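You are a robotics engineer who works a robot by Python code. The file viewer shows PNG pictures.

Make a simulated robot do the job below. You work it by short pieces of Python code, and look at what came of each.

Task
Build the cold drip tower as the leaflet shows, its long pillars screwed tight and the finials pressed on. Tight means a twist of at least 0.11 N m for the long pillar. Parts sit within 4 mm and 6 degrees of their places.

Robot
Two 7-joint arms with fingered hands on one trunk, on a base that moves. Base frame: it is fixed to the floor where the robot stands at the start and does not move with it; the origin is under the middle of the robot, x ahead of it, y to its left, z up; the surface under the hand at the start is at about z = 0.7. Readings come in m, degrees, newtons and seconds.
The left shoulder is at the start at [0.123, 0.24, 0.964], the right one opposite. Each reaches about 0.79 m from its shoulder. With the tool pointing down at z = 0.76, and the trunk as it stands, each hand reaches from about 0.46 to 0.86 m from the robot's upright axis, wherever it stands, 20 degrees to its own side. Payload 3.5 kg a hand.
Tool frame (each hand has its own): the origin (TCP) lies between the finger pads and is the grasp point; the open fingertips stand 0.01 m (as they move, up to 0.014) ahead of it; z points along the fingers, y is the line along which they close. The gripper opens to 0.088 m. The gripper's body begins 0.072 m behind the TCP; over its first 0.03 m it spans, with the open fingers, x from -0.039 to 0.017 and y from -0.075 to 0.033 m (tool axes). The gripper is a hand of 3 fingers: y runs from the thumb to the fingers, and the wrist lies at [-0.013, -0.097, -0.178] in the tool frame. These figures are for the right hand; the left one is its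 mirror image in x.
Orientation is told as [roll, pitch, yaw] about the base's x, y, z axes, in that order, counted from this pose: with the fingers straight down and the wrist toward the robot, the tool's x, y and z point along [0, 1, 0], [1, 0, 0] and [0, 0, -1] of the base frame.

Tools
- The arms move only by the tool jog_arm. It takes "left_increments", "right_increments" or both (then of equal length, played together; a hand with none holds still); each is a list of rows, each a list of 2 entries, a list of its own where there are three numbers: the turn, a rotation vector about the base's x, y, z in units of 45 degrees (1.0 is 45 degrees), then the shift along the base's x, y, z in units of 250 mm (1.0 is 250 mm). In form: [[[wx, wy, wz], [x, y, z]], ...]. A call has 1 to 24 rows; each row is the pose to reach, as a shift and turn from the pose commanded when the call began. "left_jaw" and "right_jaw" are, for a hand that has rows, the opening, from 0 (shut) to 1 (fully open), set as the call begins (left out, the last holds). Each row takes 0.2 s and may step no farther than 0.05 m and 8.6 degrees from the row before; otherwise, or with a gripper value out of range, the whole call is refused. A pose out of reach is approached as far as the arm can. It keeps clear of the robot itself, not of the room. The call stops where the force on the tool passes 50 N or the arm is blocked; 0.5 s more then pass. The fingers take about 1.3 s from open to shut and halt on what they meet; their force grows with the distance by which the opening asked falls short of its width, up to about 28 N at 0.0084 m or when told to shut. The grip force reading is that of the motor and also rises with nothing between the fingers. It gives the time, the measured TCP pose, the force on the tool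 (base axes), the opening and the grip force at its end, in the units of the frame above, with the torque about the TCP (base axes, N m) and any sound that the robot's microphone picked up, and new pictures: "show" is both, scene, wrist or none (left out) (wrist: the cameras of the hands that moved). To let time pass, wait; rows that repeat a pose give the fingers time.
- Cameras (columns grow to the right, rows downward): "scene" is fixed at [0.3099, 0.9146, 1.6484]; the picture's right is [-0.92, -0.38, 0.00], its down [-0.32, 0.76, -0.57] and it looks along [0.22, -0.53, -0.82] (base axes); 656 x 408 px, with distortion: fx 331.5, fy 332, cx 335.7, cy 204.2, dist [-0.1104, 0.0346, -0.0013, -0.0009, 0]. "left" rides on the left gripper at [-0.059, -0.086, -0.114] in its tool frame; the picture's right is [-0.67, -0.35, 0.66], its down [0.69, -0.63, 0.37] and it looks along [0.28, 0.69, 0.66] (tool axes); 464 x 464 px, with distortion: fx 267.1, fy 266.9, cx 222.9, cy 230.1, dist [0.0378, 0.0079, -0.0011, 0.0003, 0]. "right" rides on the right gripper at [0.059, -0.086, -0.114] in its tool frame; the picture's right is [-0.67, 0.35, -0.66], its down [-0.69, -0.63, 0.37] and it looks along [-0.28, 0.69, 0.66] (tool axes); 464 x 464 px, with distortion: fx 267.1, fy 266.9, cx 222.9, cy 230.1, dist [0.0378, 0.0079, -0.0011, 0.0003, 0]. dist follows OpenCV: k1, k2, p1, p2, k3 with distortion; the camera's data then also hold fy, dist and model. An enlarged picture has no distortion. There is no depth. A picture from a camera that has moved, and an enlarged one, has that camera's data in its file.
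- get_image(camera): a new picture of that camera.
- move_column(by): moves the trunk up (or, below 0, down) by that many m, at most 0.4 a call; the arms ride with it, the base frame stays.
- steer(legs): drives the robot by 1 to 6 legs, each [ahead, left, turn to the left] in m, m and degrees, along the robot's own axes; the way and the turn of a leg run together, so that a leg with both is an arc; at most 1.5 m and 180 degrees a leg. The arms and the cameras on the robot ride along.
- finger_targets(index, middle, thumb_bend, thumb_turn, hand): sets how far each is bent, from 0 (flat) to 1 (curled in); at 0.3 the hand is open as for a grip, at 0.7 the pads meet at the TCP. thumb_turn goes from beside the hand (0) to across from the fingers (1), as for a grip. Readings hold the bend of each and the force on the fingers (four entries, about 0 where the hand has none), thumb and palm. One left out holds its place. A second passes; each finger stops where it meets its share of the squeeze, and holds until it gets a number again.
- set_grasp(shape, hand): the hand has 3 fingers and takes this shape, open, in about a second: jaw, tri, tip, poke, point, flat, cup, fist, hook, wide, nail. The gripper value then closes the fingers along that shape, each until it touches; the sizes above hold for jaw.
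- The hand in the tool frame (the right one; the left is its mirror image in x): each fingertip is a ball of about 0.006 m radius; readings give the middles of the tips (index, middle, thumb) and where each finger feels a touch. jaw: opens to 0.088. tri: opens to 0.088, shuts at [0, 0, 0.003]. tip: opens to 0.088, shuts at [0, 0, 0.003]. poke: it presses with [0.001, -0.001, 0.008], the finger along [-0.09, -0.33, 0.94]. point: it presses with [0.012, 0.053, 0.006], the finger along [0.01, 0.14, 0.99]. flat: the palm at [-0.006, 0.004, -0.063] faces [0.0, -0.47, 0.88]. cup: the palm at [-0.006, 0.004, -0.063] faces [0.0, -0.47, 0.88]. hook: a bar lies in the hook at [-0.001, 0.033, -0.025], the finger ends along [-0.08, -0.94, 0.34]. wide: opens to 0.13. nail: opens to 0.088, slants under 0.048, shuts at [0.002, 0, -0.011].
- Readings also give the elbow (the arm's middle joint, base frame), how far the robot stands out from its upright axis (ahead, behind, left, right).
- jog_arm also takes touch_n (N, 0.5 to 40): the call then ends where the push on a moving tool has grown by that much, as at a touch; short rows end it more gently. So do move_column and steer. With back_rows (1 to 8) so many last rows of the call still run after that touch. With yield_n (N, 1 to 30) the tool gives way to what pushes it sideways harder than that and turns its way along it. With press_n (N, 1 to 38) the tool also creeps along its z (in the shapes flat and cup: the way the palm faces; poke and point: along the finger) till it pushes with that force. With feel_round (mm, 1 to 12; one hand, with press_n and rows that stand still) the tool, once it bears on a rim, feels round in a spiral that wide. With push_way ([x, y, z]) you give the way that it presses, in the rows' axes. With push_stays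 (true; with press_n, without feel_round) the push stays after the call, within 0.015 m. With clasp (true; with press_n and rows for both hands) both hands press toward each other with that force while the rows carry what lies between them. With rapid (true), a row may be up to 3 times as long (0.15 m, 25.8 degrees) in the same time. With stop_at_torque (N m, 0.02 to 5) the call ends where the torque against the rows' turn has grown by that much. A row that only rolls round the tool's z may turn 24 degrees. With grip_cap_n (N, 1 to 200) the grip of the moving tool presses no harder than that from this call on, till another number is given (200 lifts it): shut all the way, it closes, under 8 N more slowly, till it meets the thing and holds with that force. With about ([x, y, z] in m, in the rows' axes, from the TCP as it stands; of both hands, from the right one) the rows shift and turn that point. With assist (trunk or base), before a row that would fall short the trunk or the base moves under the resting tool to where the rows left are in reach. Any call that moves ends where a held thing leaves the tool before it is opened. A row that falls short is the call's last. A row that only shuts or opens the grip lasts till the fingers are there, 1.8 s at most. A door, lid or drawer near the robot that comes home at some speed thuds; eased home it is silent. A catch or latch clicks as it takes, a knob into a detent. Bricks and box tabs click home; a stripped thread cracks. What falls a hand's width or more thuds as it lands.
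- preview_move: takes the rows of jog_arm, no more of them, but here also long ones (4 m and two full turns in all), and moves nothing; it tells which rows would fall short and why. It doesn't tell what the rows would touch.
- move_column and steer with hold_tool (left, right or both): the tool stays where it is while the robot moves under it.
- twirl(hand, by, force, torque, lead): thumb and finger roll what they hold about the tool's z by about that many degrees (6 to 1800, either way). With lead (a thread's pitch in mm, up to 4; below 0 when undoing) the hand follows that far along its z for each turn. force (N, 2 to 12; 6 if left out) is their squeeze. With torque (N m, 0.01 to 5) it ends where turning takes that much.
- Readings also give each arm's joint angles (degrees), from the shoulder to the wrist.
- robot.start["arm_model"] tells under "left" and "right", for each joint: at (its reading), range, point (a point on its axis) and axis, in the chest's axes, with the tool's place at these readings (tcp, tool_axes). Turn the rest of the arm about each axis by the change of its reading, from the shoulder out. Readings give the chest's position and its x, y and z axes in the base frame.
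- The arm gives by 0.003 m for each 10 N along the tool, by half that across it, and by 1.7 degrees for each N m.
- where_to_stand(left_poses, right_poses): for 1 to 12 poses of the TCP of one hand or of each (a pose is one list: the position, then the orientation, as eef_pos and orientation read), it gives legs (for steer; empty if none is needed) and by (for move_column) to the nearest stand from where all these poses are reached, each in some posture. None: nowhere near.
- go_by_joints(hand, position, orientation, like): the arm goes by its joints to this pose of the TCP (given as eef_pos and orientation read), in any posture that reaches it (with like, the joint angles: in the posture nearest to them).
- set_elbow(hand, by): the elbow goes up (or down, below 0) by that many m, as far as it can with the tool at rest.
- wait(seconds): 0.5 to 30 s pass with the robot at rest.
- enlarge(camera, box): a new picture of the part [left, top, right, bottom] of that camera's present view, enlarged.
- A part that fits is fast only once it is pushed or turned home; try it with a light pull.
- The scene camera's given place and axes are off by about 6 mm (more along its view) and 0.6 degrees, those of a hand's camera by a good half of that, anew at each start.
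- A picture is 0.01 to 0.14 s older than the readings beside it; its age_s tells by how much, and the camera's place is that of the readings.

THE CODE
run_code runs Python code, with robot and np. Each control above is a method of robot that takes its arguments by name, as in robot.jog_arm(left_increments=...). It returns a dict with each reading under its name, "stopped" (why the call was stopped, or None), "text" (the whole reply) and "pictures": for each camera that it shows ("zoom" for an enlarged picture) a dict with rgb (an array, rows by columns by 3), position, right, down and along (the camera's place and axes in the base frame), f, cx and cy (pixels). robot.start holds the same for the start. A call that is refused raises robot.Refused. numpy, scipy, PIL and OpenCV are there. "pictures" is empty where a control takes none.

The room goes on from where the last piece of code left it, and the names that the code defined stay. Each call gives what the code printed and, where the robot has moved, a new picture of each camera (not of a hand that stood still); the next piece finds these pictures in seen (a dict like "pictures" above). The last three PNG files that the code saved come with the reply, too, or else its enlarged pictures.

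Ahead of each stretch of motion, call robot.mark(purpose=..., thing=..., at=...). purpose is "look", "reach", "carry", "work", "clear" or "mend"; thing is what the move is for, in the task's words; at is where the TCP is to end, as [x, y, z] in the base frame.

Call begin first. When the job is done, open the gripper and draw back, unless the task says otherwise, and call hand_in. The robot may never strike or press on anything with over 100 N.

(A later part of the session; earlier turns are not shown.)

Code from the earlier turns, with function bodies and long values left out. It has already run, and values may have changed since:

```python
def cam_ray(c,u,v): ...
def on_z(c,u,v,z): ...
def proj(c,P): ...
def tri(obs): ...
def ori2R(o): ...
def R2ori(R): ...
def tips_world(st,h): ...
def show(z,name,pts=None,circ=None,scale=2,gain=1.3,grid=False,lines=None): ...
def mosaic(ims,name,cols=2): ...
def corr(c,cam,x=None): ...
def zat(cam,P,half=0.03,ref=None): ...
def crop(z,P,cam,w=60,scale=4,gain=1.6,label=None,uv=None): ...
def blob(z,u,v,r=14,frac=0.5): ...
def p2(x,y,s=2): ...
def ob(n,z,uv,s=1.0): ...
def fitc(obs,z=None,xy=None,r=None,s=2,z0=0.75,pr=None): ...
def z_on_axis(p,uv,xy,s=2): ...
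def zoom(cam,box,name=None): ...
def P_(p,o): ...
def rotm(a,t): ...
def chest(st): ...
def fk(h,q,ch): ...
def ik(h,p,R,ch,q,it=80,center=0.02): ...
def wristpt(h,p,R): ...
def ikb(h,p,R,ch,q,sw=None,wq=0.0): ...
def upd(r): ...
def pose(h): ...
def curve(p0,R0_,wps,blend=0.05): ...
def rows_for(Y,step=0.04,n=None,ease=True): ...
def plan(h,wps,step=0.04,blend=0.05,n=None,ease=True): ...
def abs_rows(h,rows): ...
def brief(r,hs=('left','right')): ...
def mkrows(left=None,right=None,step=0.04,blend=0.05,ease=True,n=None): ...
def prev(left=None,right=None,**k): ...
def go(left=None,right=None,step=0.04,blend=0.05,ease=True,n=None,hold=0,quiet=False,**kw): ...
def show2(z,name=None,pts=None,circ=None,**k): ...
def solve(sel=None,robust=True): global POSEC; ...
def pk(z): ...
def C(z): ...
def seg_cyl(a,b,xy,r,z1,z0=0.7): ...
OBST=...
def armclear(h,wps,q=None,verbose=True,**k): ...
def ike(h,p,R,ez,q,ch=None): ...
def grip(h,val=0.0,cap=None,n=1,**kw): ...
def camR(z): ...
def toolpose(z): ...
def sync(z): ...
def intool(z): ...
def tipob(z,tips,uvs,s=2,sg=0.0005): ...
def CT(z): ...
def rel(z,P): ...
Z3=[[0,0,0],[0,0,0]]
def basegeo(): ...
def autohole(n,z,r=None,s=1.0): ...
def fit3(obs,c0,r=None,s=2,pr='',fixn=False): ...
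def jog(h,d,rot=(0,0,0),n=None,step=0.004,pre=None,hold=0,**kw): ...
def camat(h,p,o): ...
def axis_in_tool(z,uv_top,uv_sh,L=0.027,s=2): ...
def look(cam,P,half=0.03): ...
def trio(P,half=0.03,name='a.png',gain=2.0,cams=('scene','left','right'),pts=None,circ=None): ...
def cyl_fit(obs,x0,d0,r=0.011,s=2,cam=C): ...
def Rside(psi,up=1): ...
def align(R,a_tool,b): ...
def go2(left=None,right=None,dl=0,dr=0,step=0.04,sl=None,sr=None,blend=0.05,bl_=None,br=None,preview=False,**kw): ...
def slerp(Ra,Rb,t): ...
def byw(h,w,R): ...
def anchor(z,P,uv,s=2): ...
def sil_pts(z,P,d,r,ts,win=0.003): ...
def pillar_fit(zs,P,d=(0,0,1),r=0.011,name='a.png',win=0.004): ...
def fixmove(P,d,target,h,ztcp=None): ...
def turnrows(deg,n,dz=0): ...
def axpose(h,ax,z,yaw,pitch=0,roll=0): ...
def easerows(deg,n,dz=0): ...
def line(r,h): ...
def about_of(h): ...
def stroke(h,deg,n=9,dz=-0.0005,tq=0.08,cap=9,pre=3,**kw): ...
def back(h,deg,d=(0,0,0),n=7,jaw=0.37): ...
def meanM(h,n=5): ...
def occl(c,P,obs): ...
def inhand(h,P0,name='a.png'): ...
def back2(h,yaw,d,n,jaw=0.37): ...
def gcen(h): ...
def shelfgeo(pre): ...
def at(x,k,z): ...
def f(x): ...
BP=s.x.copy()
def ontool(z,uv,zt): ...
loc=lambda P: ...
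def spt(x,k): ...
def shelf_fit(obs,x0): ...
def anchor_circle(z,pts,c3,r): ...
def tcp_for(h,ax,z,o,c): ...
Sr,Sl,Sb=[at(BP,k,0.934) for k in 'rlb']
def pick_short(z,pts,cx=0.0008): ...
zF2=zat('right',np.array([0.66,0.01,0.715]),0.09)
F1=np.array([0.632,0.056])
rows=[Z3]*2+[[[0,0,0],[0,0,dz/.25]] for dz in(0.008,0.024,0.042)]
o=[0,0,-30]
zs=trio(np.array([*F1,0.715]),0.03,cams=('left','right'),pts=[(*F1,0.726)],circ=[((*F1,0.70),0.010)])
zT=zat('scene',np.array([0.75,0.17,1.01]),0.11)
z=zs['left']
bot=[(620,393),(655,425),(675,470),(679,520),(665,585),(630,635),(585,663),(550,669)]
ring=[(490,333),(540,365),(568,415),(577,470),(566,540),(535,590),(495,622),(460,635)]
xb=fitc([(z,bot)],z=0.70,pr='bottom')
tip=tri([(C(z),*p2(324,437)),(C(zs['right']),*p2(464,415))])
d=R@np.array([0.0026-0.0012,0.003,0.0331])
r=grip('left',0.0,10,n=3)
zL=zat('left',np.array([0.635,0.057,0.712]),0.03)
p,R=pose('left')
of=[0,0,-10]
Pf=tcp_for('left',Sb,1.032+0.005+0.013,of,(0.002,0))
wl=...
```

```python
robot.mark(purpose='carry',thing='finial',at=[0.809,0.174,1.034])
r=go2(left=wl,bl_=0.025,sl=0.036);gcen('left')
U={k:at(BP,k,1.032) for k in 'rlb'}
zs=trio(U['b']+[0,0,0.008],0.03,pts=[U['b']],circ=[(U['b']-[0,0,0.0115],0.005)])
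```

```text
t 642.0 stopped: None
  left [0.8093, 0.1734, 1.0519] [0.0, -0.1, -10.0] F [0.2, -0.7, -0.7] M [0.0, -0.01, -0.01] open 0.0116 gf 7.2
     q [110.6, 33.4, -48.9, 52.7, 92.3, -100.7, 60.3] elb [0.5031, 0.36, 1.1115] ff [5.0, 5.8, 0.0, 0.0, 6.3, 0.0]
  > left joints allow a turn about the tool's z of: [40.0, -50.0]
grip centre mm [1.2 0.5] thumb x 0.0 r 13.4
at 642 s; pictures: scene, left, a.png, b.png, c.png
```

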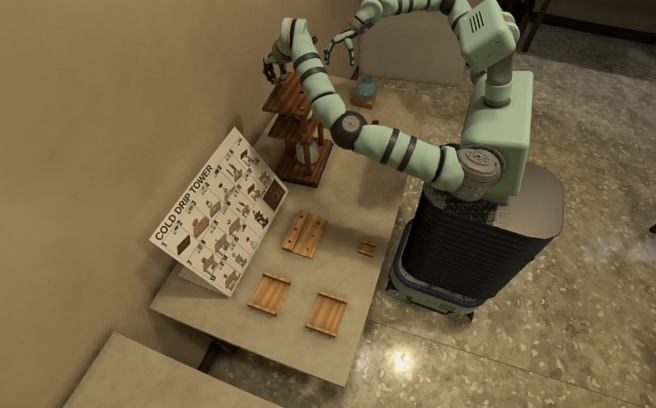

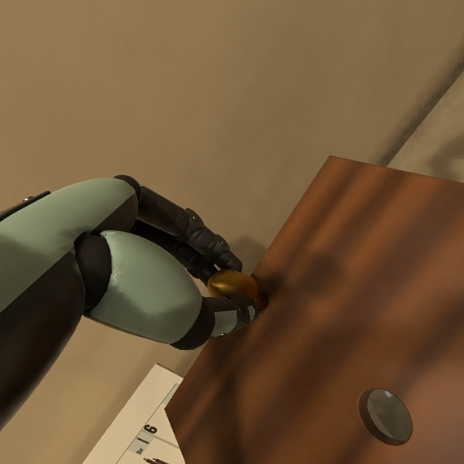

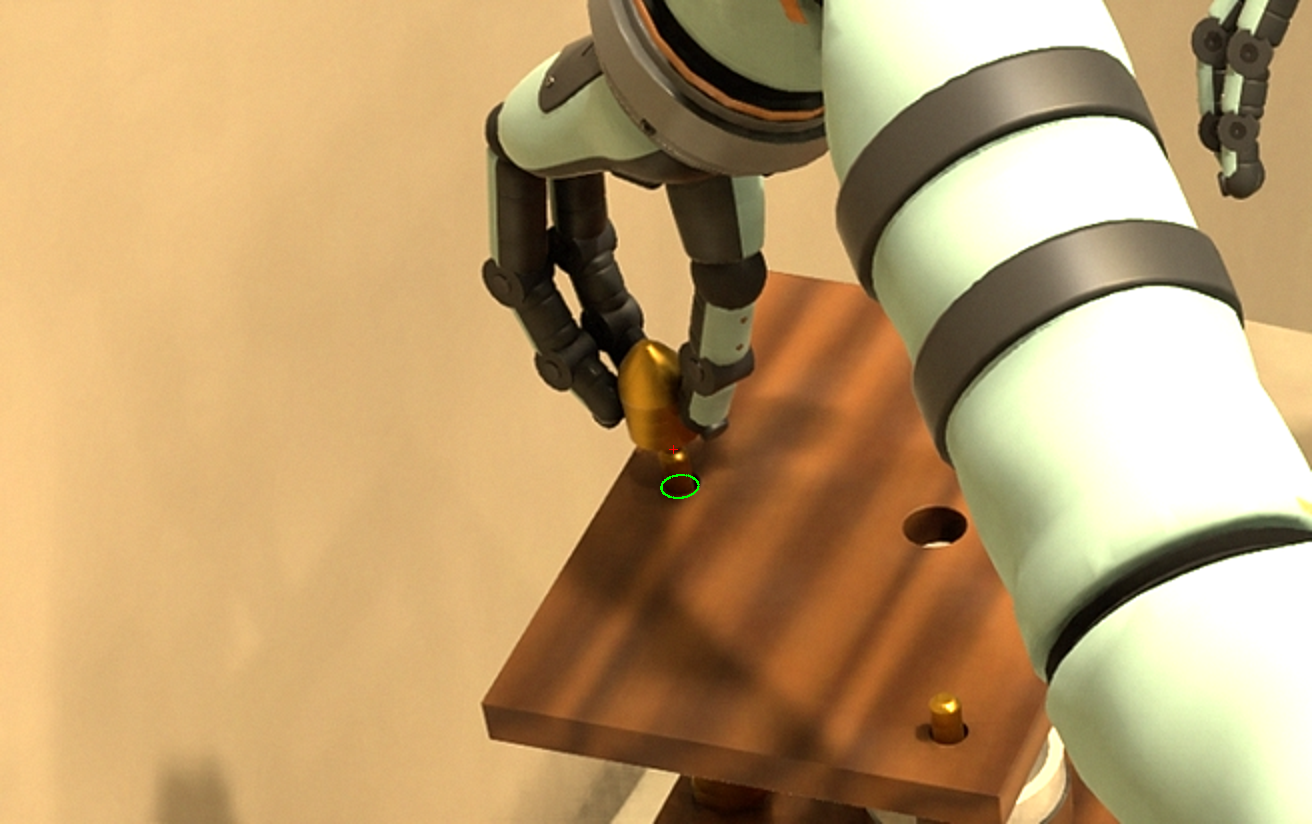

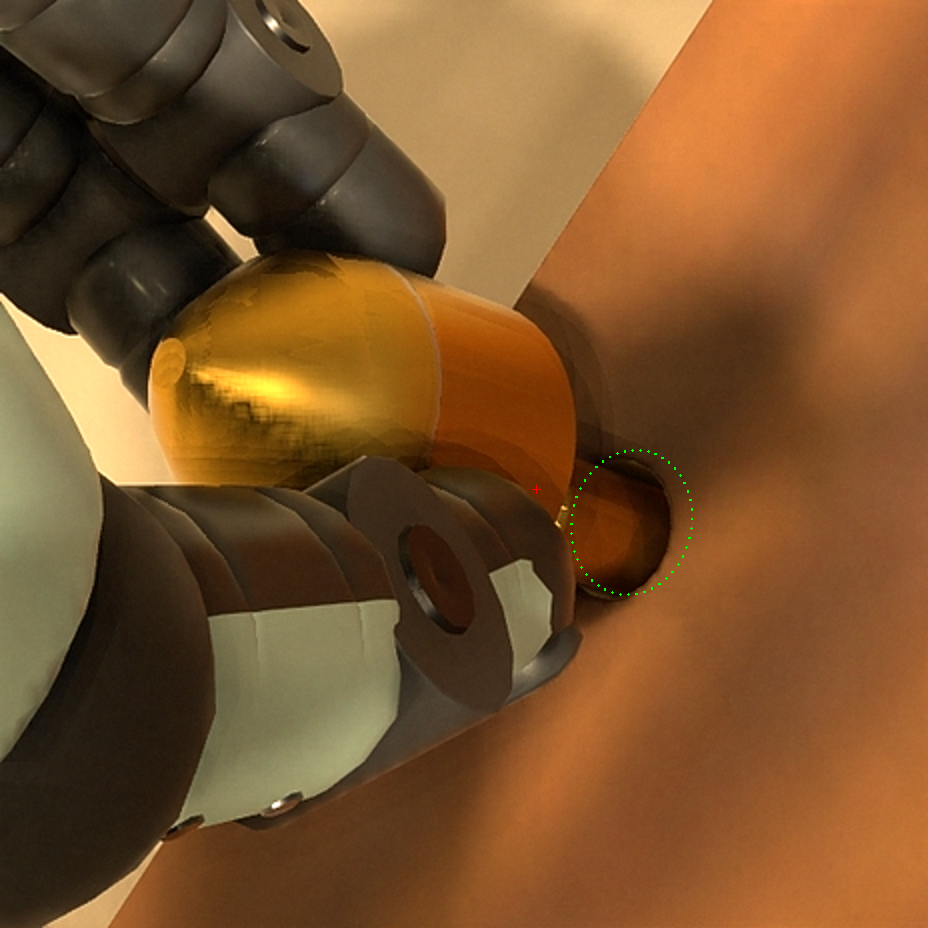

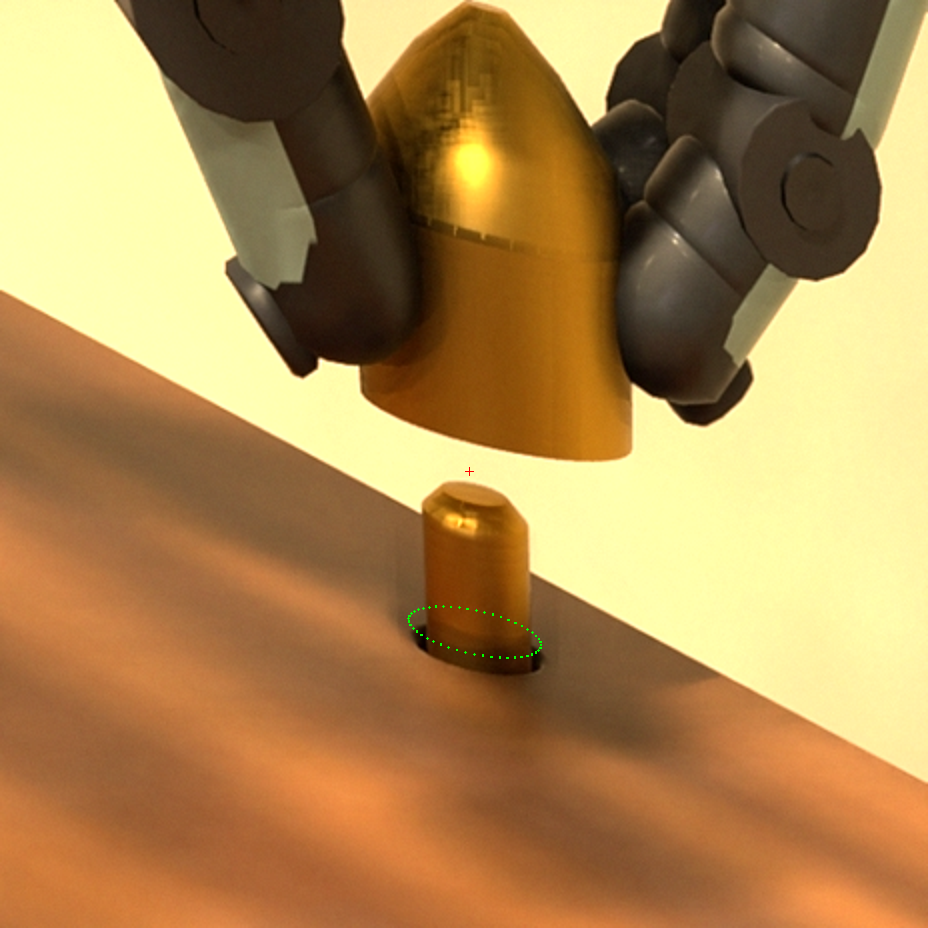

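```python
zs=trio([0.8091,0.1744,1.04],half=0.035)
```

```text
at 642 s; pictures: a.png, b.png, c.png
```

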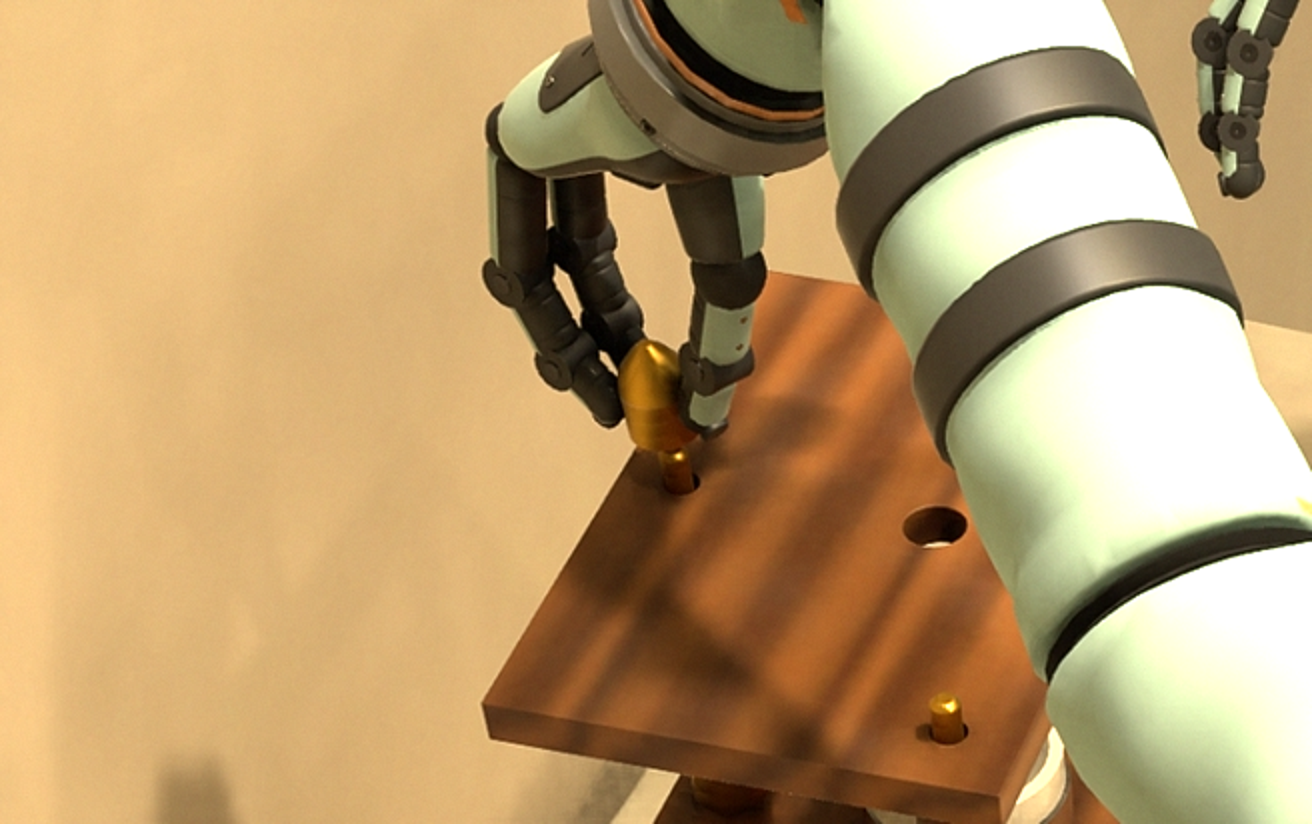

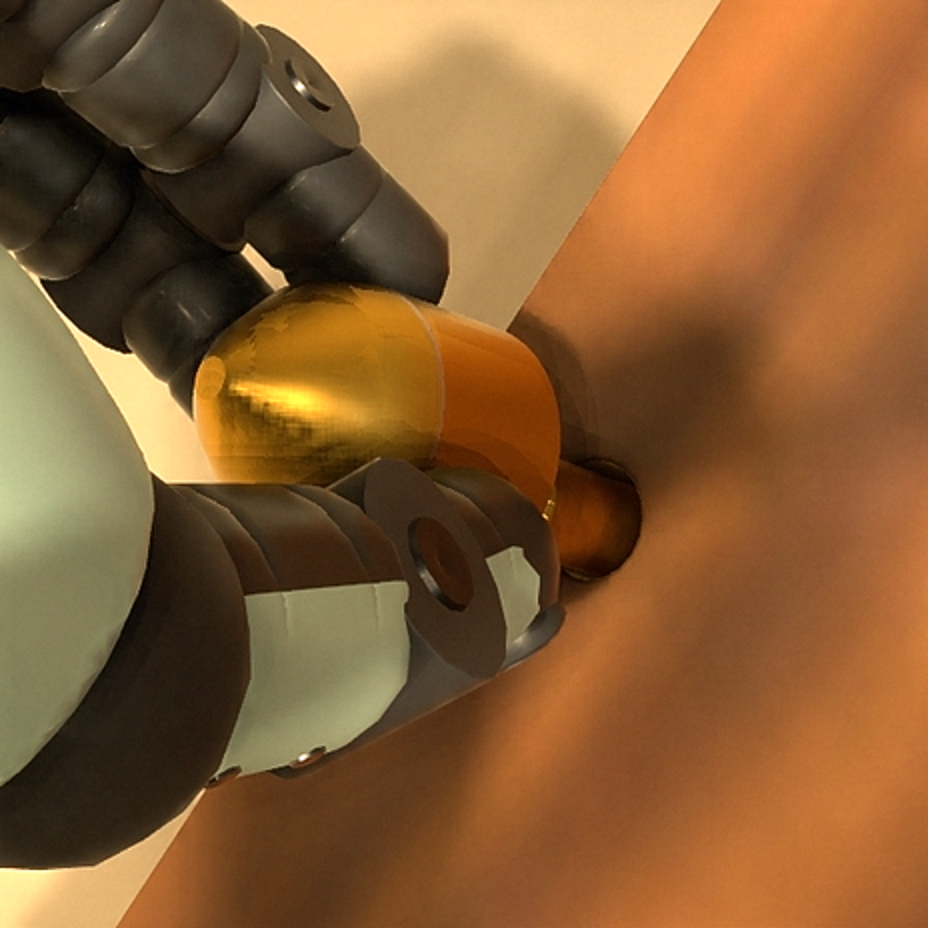

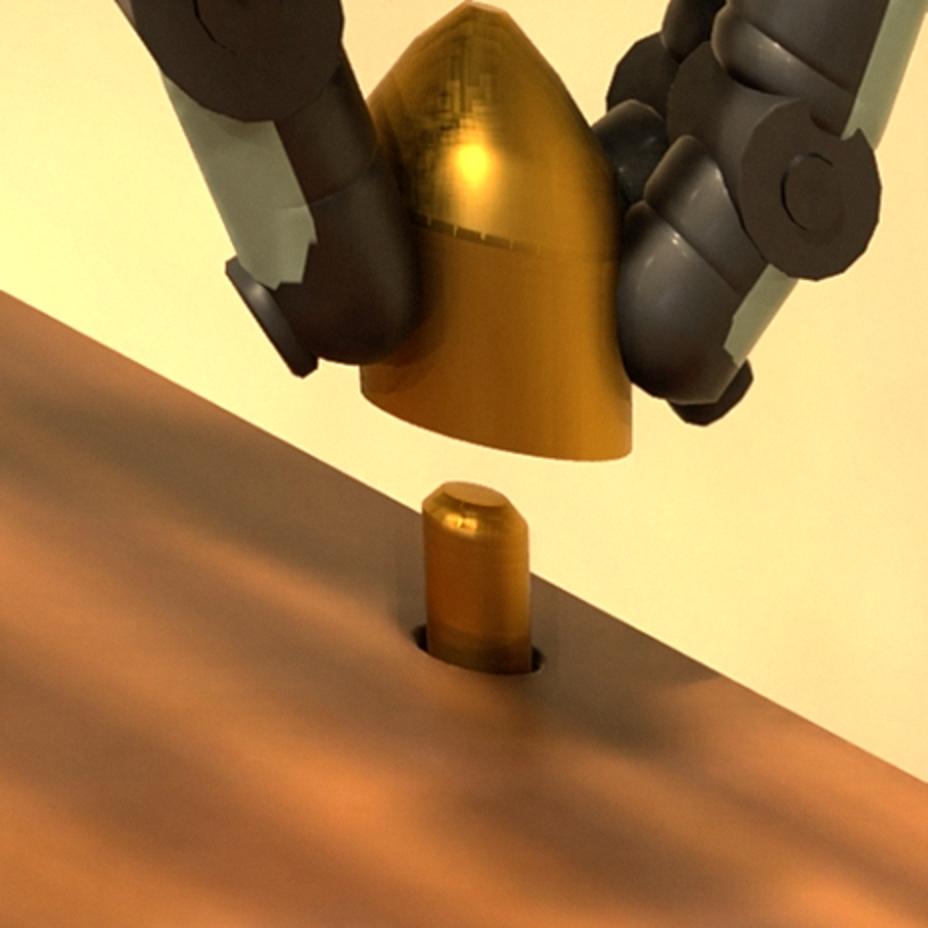

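```python
H=np.array([0.8091,0.1744,1.020]);T=np.array([0.8091,0.1744,1.0315])
print(anchor(zs['right'],H,(479,648)), anchor(zs['left'],H,(594,520)), anchor(zs['scene'],H,(681,483)))
print('stud top', tri([(C(zs['right']),*p2(474,494)),(C(zs['scene']),*p2(675,454))]))
R_=[(361,390),(400,418),(480,445),(560,459),(615,459),(631,452)]
L_=[(505,331),(530,349),(548,380),(557,415),(558,470)]
S_=[(631,440),(645,450),(665,452),(688,442)]
x=fitc([(zs['right'],R_),(zs['left'],L_),(zs['scene'],S_)],r=0.010,z0=1.038,pr='all')
x=fitc([(zs['right'],R_),(zs['left'],L_)],r=0.010,z0=1.038,pr='RL')
x2=fitc([(zs['right'],R_),(zs['left'],L_)],z0=1.038,pr='RL free r')
print('tip',tri([(C(zs['right']),*p2(474,6)),(C(zs['left']),*p2(210,374)),(C(zs['scene']),*p2(651,344))]))
for c,nm in zip(('scene','left','right'),'abc'):
    show2(zs[c],nm+'.png',pts=[H,T,x[:3]],circ=[(x[:3],0.010),(H,0.005)],gain=2.0)
print(pose('left'))
```

```text
[-0.0001  0.0003  0.0006] [-0.0005 -0.0012 -0.0007] [-0.      0.0008 -0.001 ]
stud top (array([0.809 , 0.1744, 1.031 ]), [0.00024307481128411015, 0.00024307481128406556])
all [0.8117 0.1738 1.0372 0.01  ] rms mm 0.45
RL [0.8118 0.1743 1.037  0.01  ] rms mm 0.22
RL free r [0.8122 0.1749 1.037  0.0107] rms mm 0.11
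tip (array([0.811 , 0.1744, 1.0634]), [0.000897275680099144, 0.0011831917947713335, 0.0005525282480624577])
(array([0.8093, 0.1734, 1.0519]), array([[ 0.1736,  0.9848,  0.0017],
       [ 0.9848, -0.1736, -0.0003],
       [-0.    ,  0.0017, -1.    ]]))
at 642 s; pictures: a.png, b.png, c.png
```

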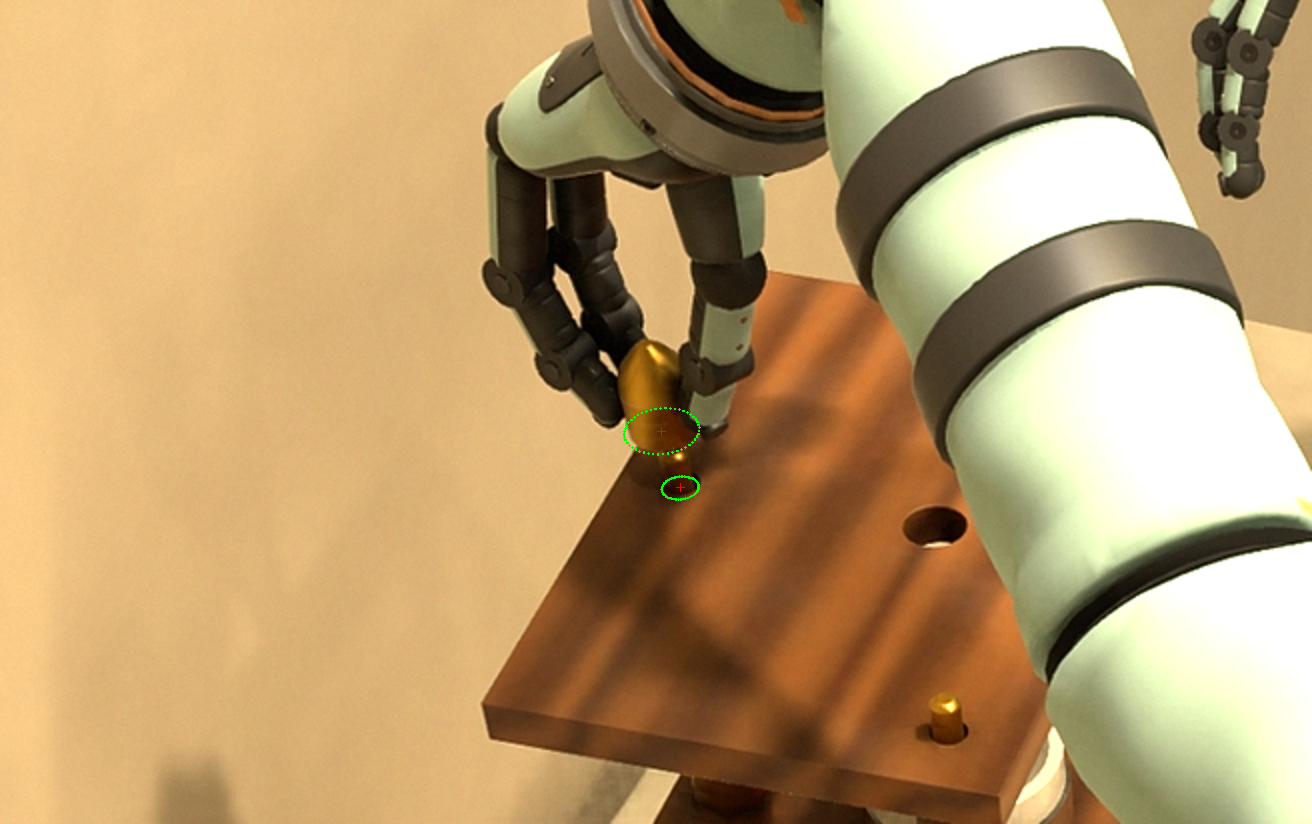

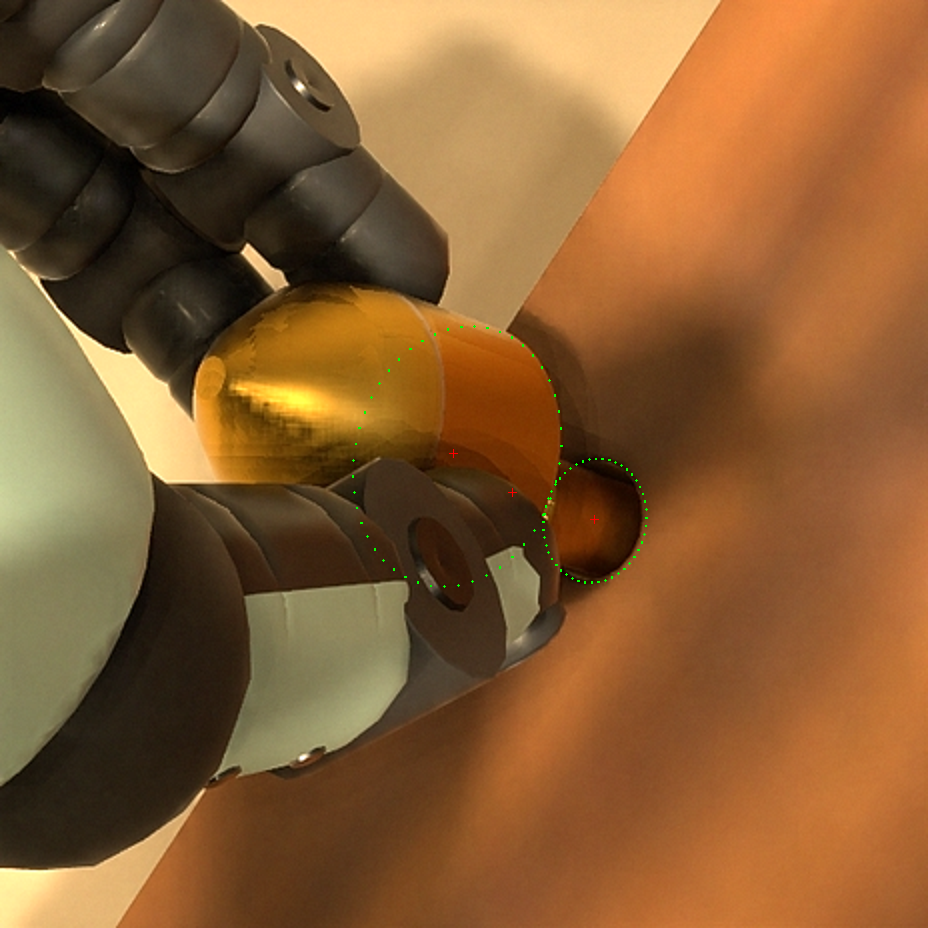

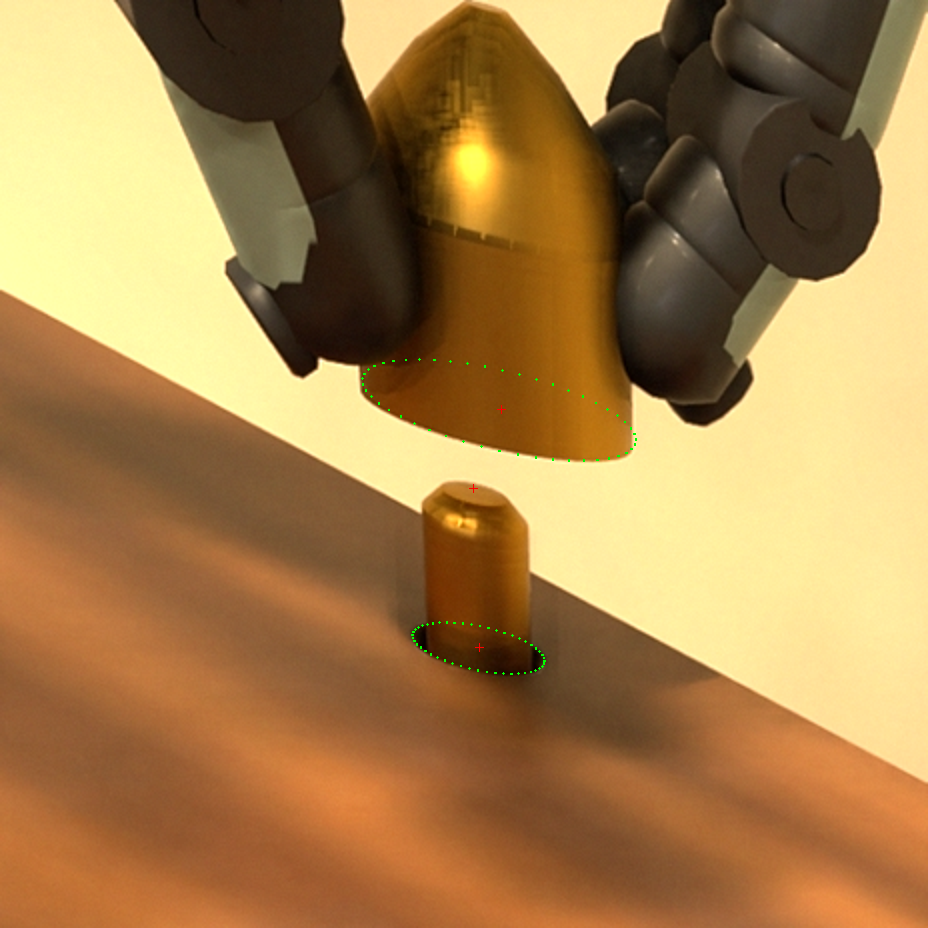

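```python
robot.mark(purpose='carry',thing='finial',at=[0.8067,0.1737,1.035])
r=jog('left',[-0.0025,0.0003,-0.018],step=0.002,pre=0.22,touch_n=3,hold=2)
zs=trio([0.8091,0.1744,1.035],half=0.035,cams=('left','right'))
```

```text
t 645.0 stopped: stopped in row 12 (left hand): the force on the tool changed by as much as was asked; the commanded pose now lies on the row's line, as far along as the tool got
  left [0.8073, 0.1745, 1.0351] [0.0, -0.1, -10.0] F [-0.3, -0.7, 1.1] M [0.0, -0.01, 0.02] open 0.0127 gf 8.6
     q [108.1, 34.4, -49.2, 56.4, 91.4, -99.8, 61.9] elb [0.5, 0.3655, 1.0999] ff [4.6, 4.7, 0.1, 0.1, 7.7, 0.0]
  > left joints allow a turn about the tool's z of: [50.0, -50.0]
  > heard: snap
  > stopped in row 12 (left hand): the force on the tool changed by as much as was asked; the commanded pose now lies on the row's line, as far along as the tool got
at 645 s; pictures: scene, left, a.png, b.png
```

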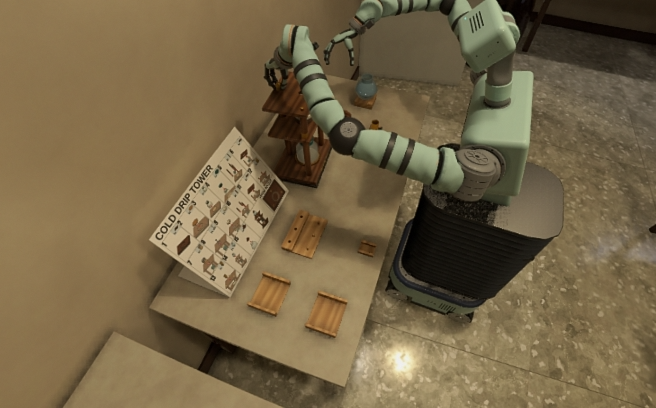

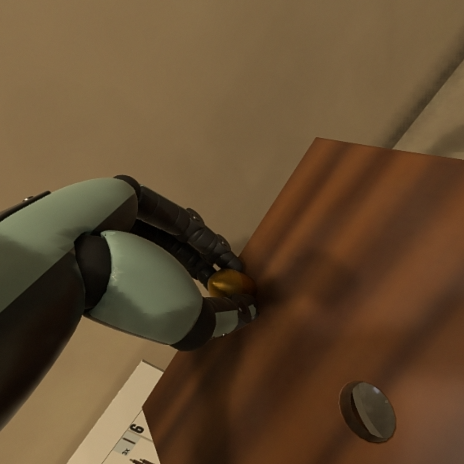

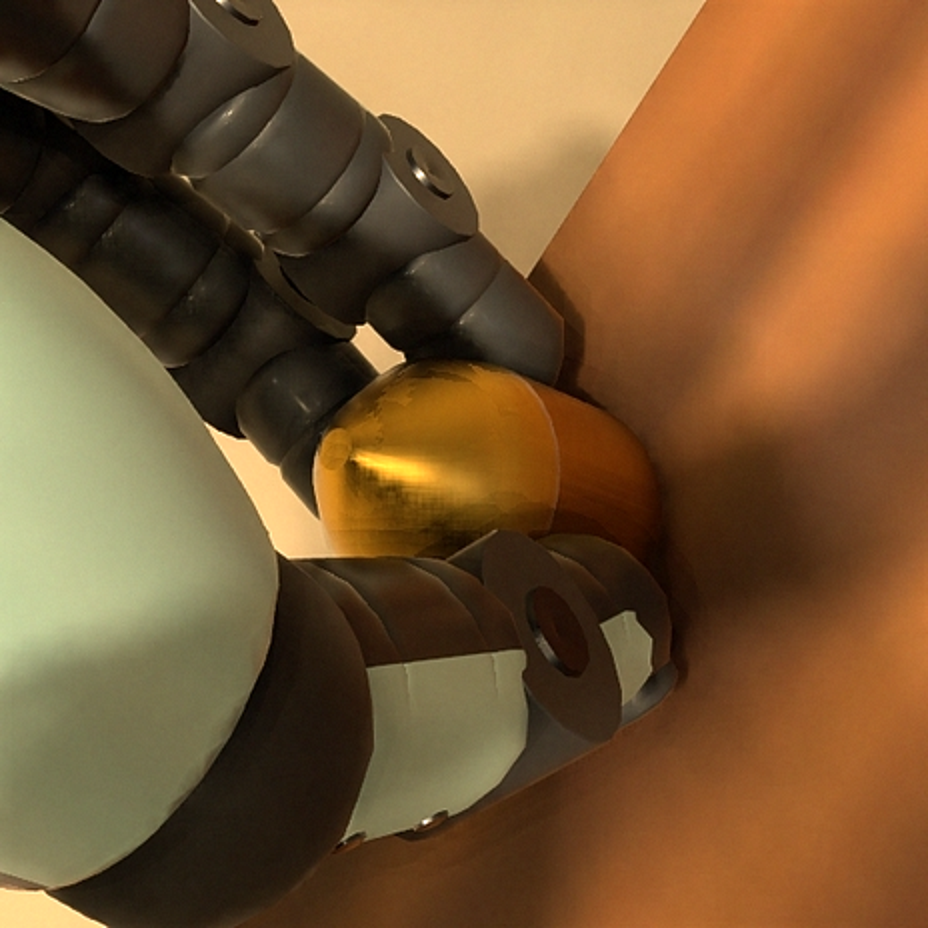

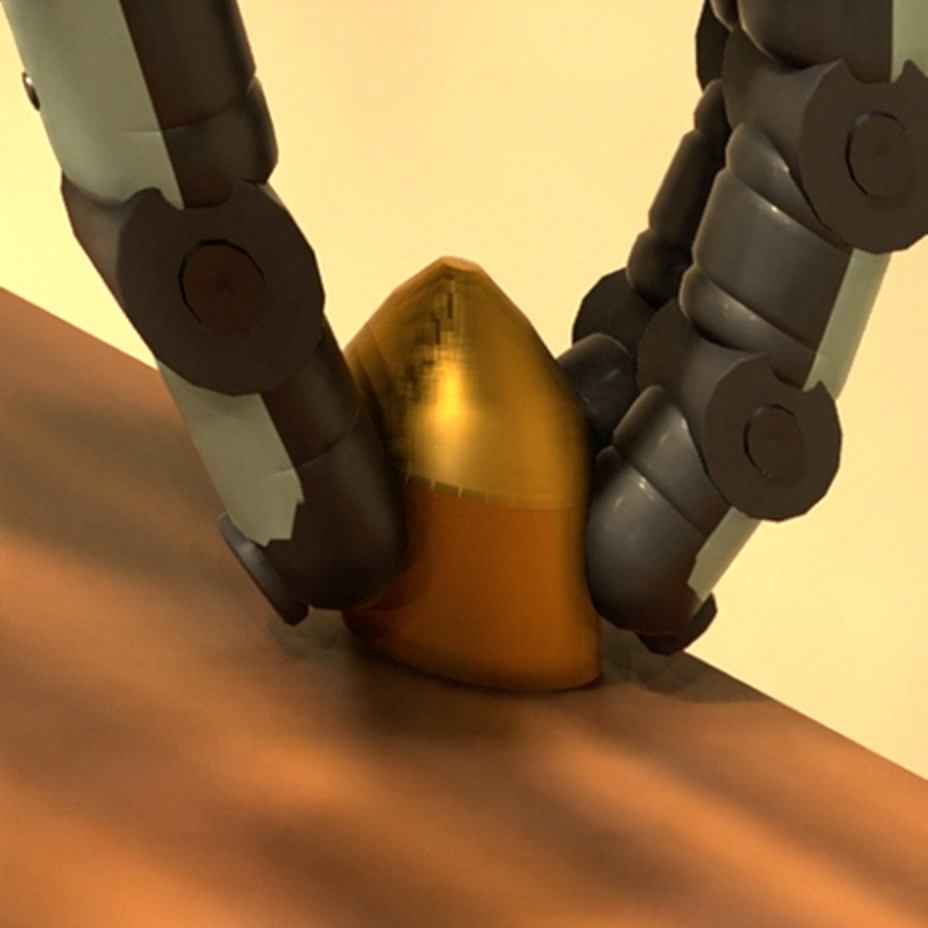

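```python
robot.mark(purpose='work',thing='finial',at=[0.8073,0.1745,1.034])
r=jog('left',[0,0,0],n=4,press_n=6)
r=jog('left',[0,0,0.004],step=0.001,touch_n=7)
zs=trio([0.8091,0.1744,1.035],half=0.035,cams=('right',))
```

```text
t 646.1 stopped: None
  left [0.8069, 0.1736, 1.0319] [0.0, -0.1, -10.0] F [0.4, 0.6, 5.3] M [0.0, -0.05, 0.02] open 0.0128 gf 9.7
     q [108.0, 34.4, -49.2, 56.4, 91.3, -99.7, 61.8] elb [0.5, 0.3655, 1.0999] ff [6.6, 7.5, 0.0, 0.1, 9.4, 0.1]
  > left joints allow a turn about the tool's z of: [50.0, -50.0]
t 648.1 stopped: None
  left [0.8077, 0.1734, 1.0349] [0.0, -0.1, -10.0] F [0.2, 0.1, -3.5] M [-0.01, -0.01, 0.04] open 0.0119 gf 9.5
     q [108.4, 34.3, -49.1, 56.3, 91.5, -100.1, 62.0] elb [0.502, 0.3663, 1.1008] ff [4.5, 5.7, 0.0, 0.0, 7.3, 0.0]
  > left joints allow a turn about the tool's z of: [50.0, -50.0]
at 648 s; pictures: scene, a.png
```

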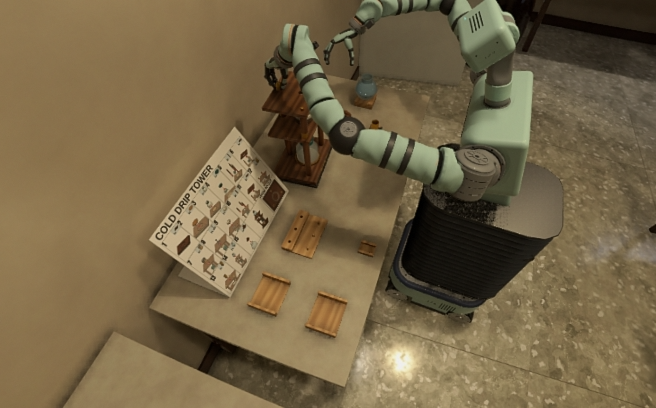

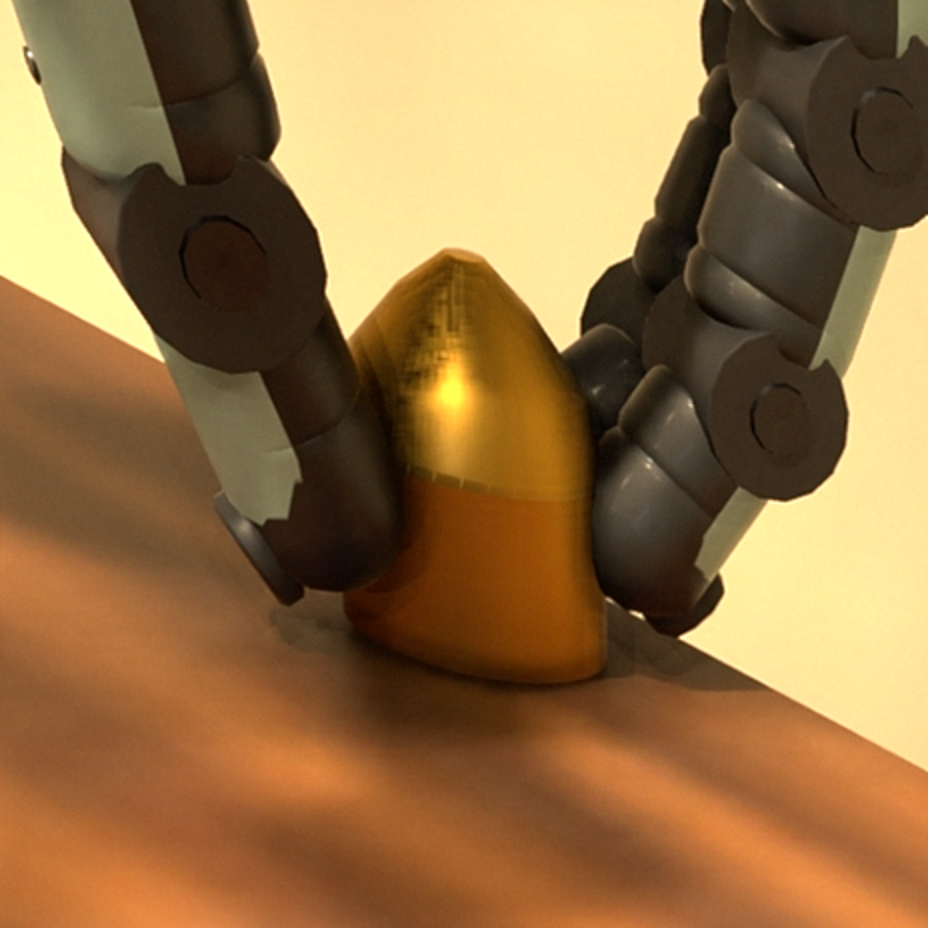

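```python
print(OBST)
for p,o in [((0.68,0.40,1.02),(-20,0,-45)),((0.68,0.39,1.02),(-25,0,-40)),((0.70,0.39,1.03),(-25,0,-45)),((0.66,0.38,1.02),(-20,-10,-50))]:
    c=camat('left',p,o)
    print(p,o,c['position'].round(3),[proj(c,P)[0].round(0) for P in (U['l'],U['r'],[0.7377,0.1645,1.02],[0.7377,0.1645,1.06],[0.7377,0.1645,1.15])])
z=zat('scene',[0.70,-0.08,0.72],0.09);show2(z,'a.png',gain=2.0,pts=[[0.687,-0.0384,0.726],[0.754,-0.040,0.726]])
z=robot.get_image(camera='right')['pictures']['right']
from PIL import Image
Image.fromarray(z['rgb']).save('b.png')
```

```text
{'globe': ((0.654, -0.259), 0.028, 0.832), 'valve': ((0.553, -0.082), 0.03, 0.762), 'base': ((0.755, 0.165), 0.12, 0.735), 'table': ((1.36, 0.2), 1.0, 0.702), 'globeb': ((0.654, -0.259), 0.049, 0.79), 'tower': ((0.757, 0.168), 0.105, 1.033), 'cr': (array([0.7091, 0.0728]), 0.014, 1.033), 'cl': (array([0.6866, 0.2474]), 0.014, 1.033)}
(0.68, 0.4, 1.02) (-20, 0, -45) [0.614 0.443 1.142] [array([275.,  95.]), array([296.,  13.]), array([260.,  71.]), array([249.,  26.]), array([ 207., -142.])]
(0.68, 0.39, 1.02) (-25, 0, -40) [0.617 0.435 1.143] [array([292., 109.]), array([323.,  28.]), array([280.,  82.]), array([273.,  35.]), array([ 252., -138.])]
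(0.7, 0.39, 1.03) (-25, 0, -45) [0.641 0.441 1.153] [array([301., 121.]), array([316.,  41.]), array([280.,  94.]), array([274.,  50.]), array([ 253., -110.])]
(0.66, 0.38, 1.02) (-20, -10, -50) [0.585 0.444 1.126] [array([240., 142.]), array([262.,  80.]), array([233., 125.]), array([217.,  91.]), array([170., -17.])]
at 648 s; pictures: a.png, b.png
```

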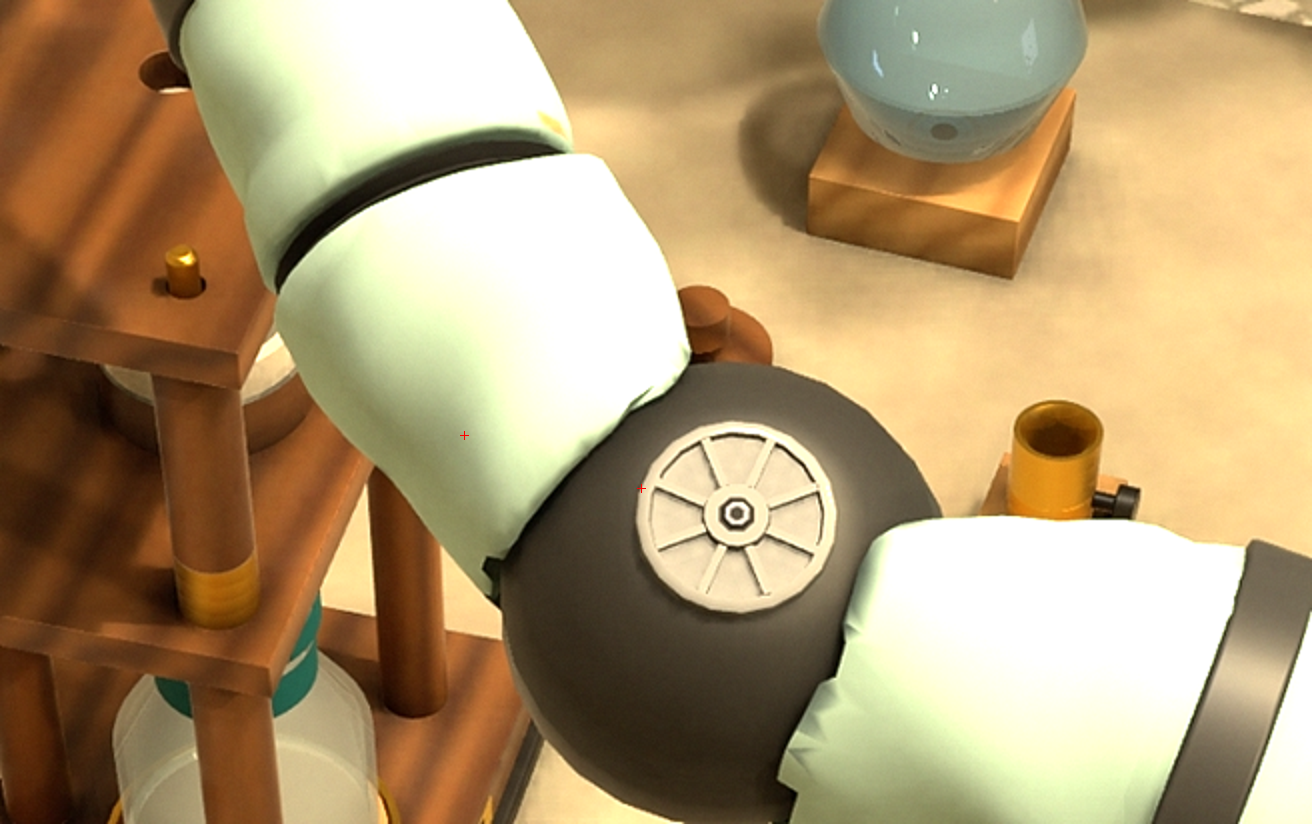

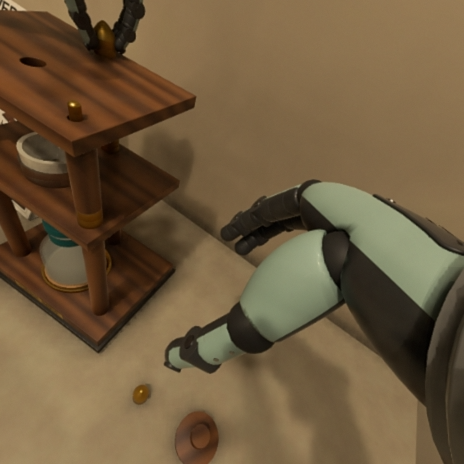

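```python
Lw=[([0.8075,0.1738,1.075],[0,0,-10]),([0.74,0.27,1.085],[-8,-4,-28]),([0.66,0.385,1.03],[-20,-10,-50])]
F2=np.array([0.687,-0.0384]);F3=np.array([0.754,-0.040])
Rw=[([0.69,-0.055,0.86],[10,0,20]),axpose('right',F2,0.78,22),axpose('right',F2,0.748,22)]
armclear('left',Lw);armclear('right',Rw)
r=go2(left=Lw,right=Rw,sl=0.03,sr=0.03,bl_=0.025,preview=True)
```

```text
left end q [  70.   68.  -14.   78.  146. -109.   18.] elbow [0.397 0.566 1.019] err 0.0 close: {}
right end q [ 100.   58. -104.  101. -141.   43. -122.] elbow [ 0.464 -0.292  1.071] err 0.0 close: {}
13 every row is in reach
left fingertips at the last pose, as now bent (base frame): [[0.662, 0.373, 1.031], [0.672, 0.38, 1.025], [0.651, 0.394, 1.025]]
right fingertips at the last pose, as now bent (base frame): [[0.723, -0.016, 0.744], [0.728, -0.029, 0.745], [0.648, -0.052, 0.745]]
at 648 s; pictures: scene
```

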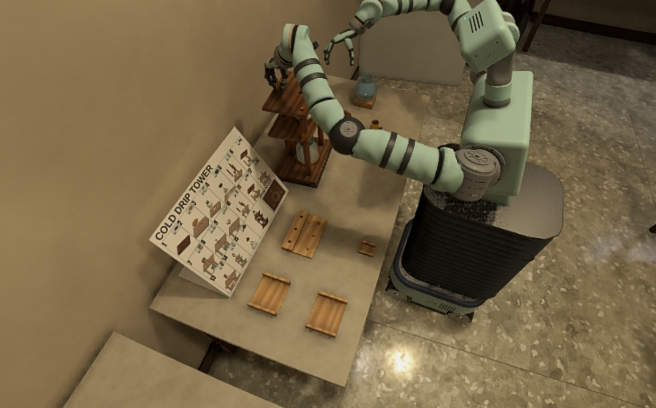

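```python
r=jog('left',[0,0,-0.0035],n=3,hold=1)
robot.mark(purpose='clear',thing='finial',at=[0.66,0.385,1.03])
r=grip('left',0.42)
robot.mark(purpose='reach',thing='finial',at=[F2[0],F2[1],0.748])
p=pose('left')[0];Lw[0]=([p[0],p[1],1.078],[0,0,-10])
r=go2(left=Lw,right=Rw,sl=0.03,sr=0.03,bl_=0.025,right_jaw=0.034/0.088,grip_cap_n=10)
zs=trio([F2[0],F2[1],0.72],half=0.04,cams=('scene','right'),circ=[([F2[0],F2[1],0.70],0.01)])
```

```text
t 649.4 stopped: None
  left [0.8084, 0.1724, 1.0331] [0.0, -0.1, -10.0] F [0.3, 0.7, 2.7] M [0.04, -0.07, 0.01] open 0.0119 gf 10.3
     q [108.0, 34.5, -49.1, 56.6, 91.3, -99.9, 62.0] elb [0.4989, 0.3664, 1.1011] ff [4.8, 6.2, 0.1, 0.0, 8.3, 0.1]
  > left joints allow a turn about the tool's z of: [50.0, -50.0]
t 650.9 stopped: None
  left [0.8075, 0.1733, 1.032] [0.0, 0.0, -10.0] F [-0.3, 0.1, 0.1] M [-0.02, -0.01, 0.0] open 0.0348 gf 0.1
     q [107.9, 34.5, -49.1, 56.8, 91.4, -99.9, 62.2] elb [0.5029, 0.3663, 1.0981] ff [0.1, 0.0, 0.1, 0.0, 0.0, 0.1]
  > left joints allow a turn about the tool's z of: [50.0, -50.0]
   tips [[-0.0049, 0.0241, 0.0041], [0.009, 0.0246, 0.0034], [-0.0006, -0.0251, 0.0034]]
t 654.7 stopped: None
  left [0.6601, 0.385, 1.0297] [-20.3, -10.0, -49.8] F [-0.3, -0.3, -0.1] M [-0.03, -0.01, -0.03] open 0.0348 gf 0.1
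     q [70.7, 69.2, -14.9, 79.4, 146.7, -107.3, 18.3] elb [0.3931, 0.5728, 1.0219] ff [0.1, 0.0, 0.0, 0.1, 0.1, 0.0]
  right [0.6869, -0.0351, 0.7484] [-0.2, 0.0, 21.9] F [0.0, 0.0, -0.1] M [0.0, 0.01, 0.01] open 0.0334 gf 0.1
     q [102.4, 58.5, -105.5, 102.0, -141.4, 42.7, -120.1] elb [0.4652, -0.2842, 1.0806] ff [0.0, 0.0, 0.0, 0.0, 0.0, 0.0]
  > left joints allow a turn about the tool's z of: [20.0, -140.0]
  > right joints allow a turn about the tool's z of: [160.0, -20.0]
at 655 s; pictures: scene, right, left, a.png, b.png
```

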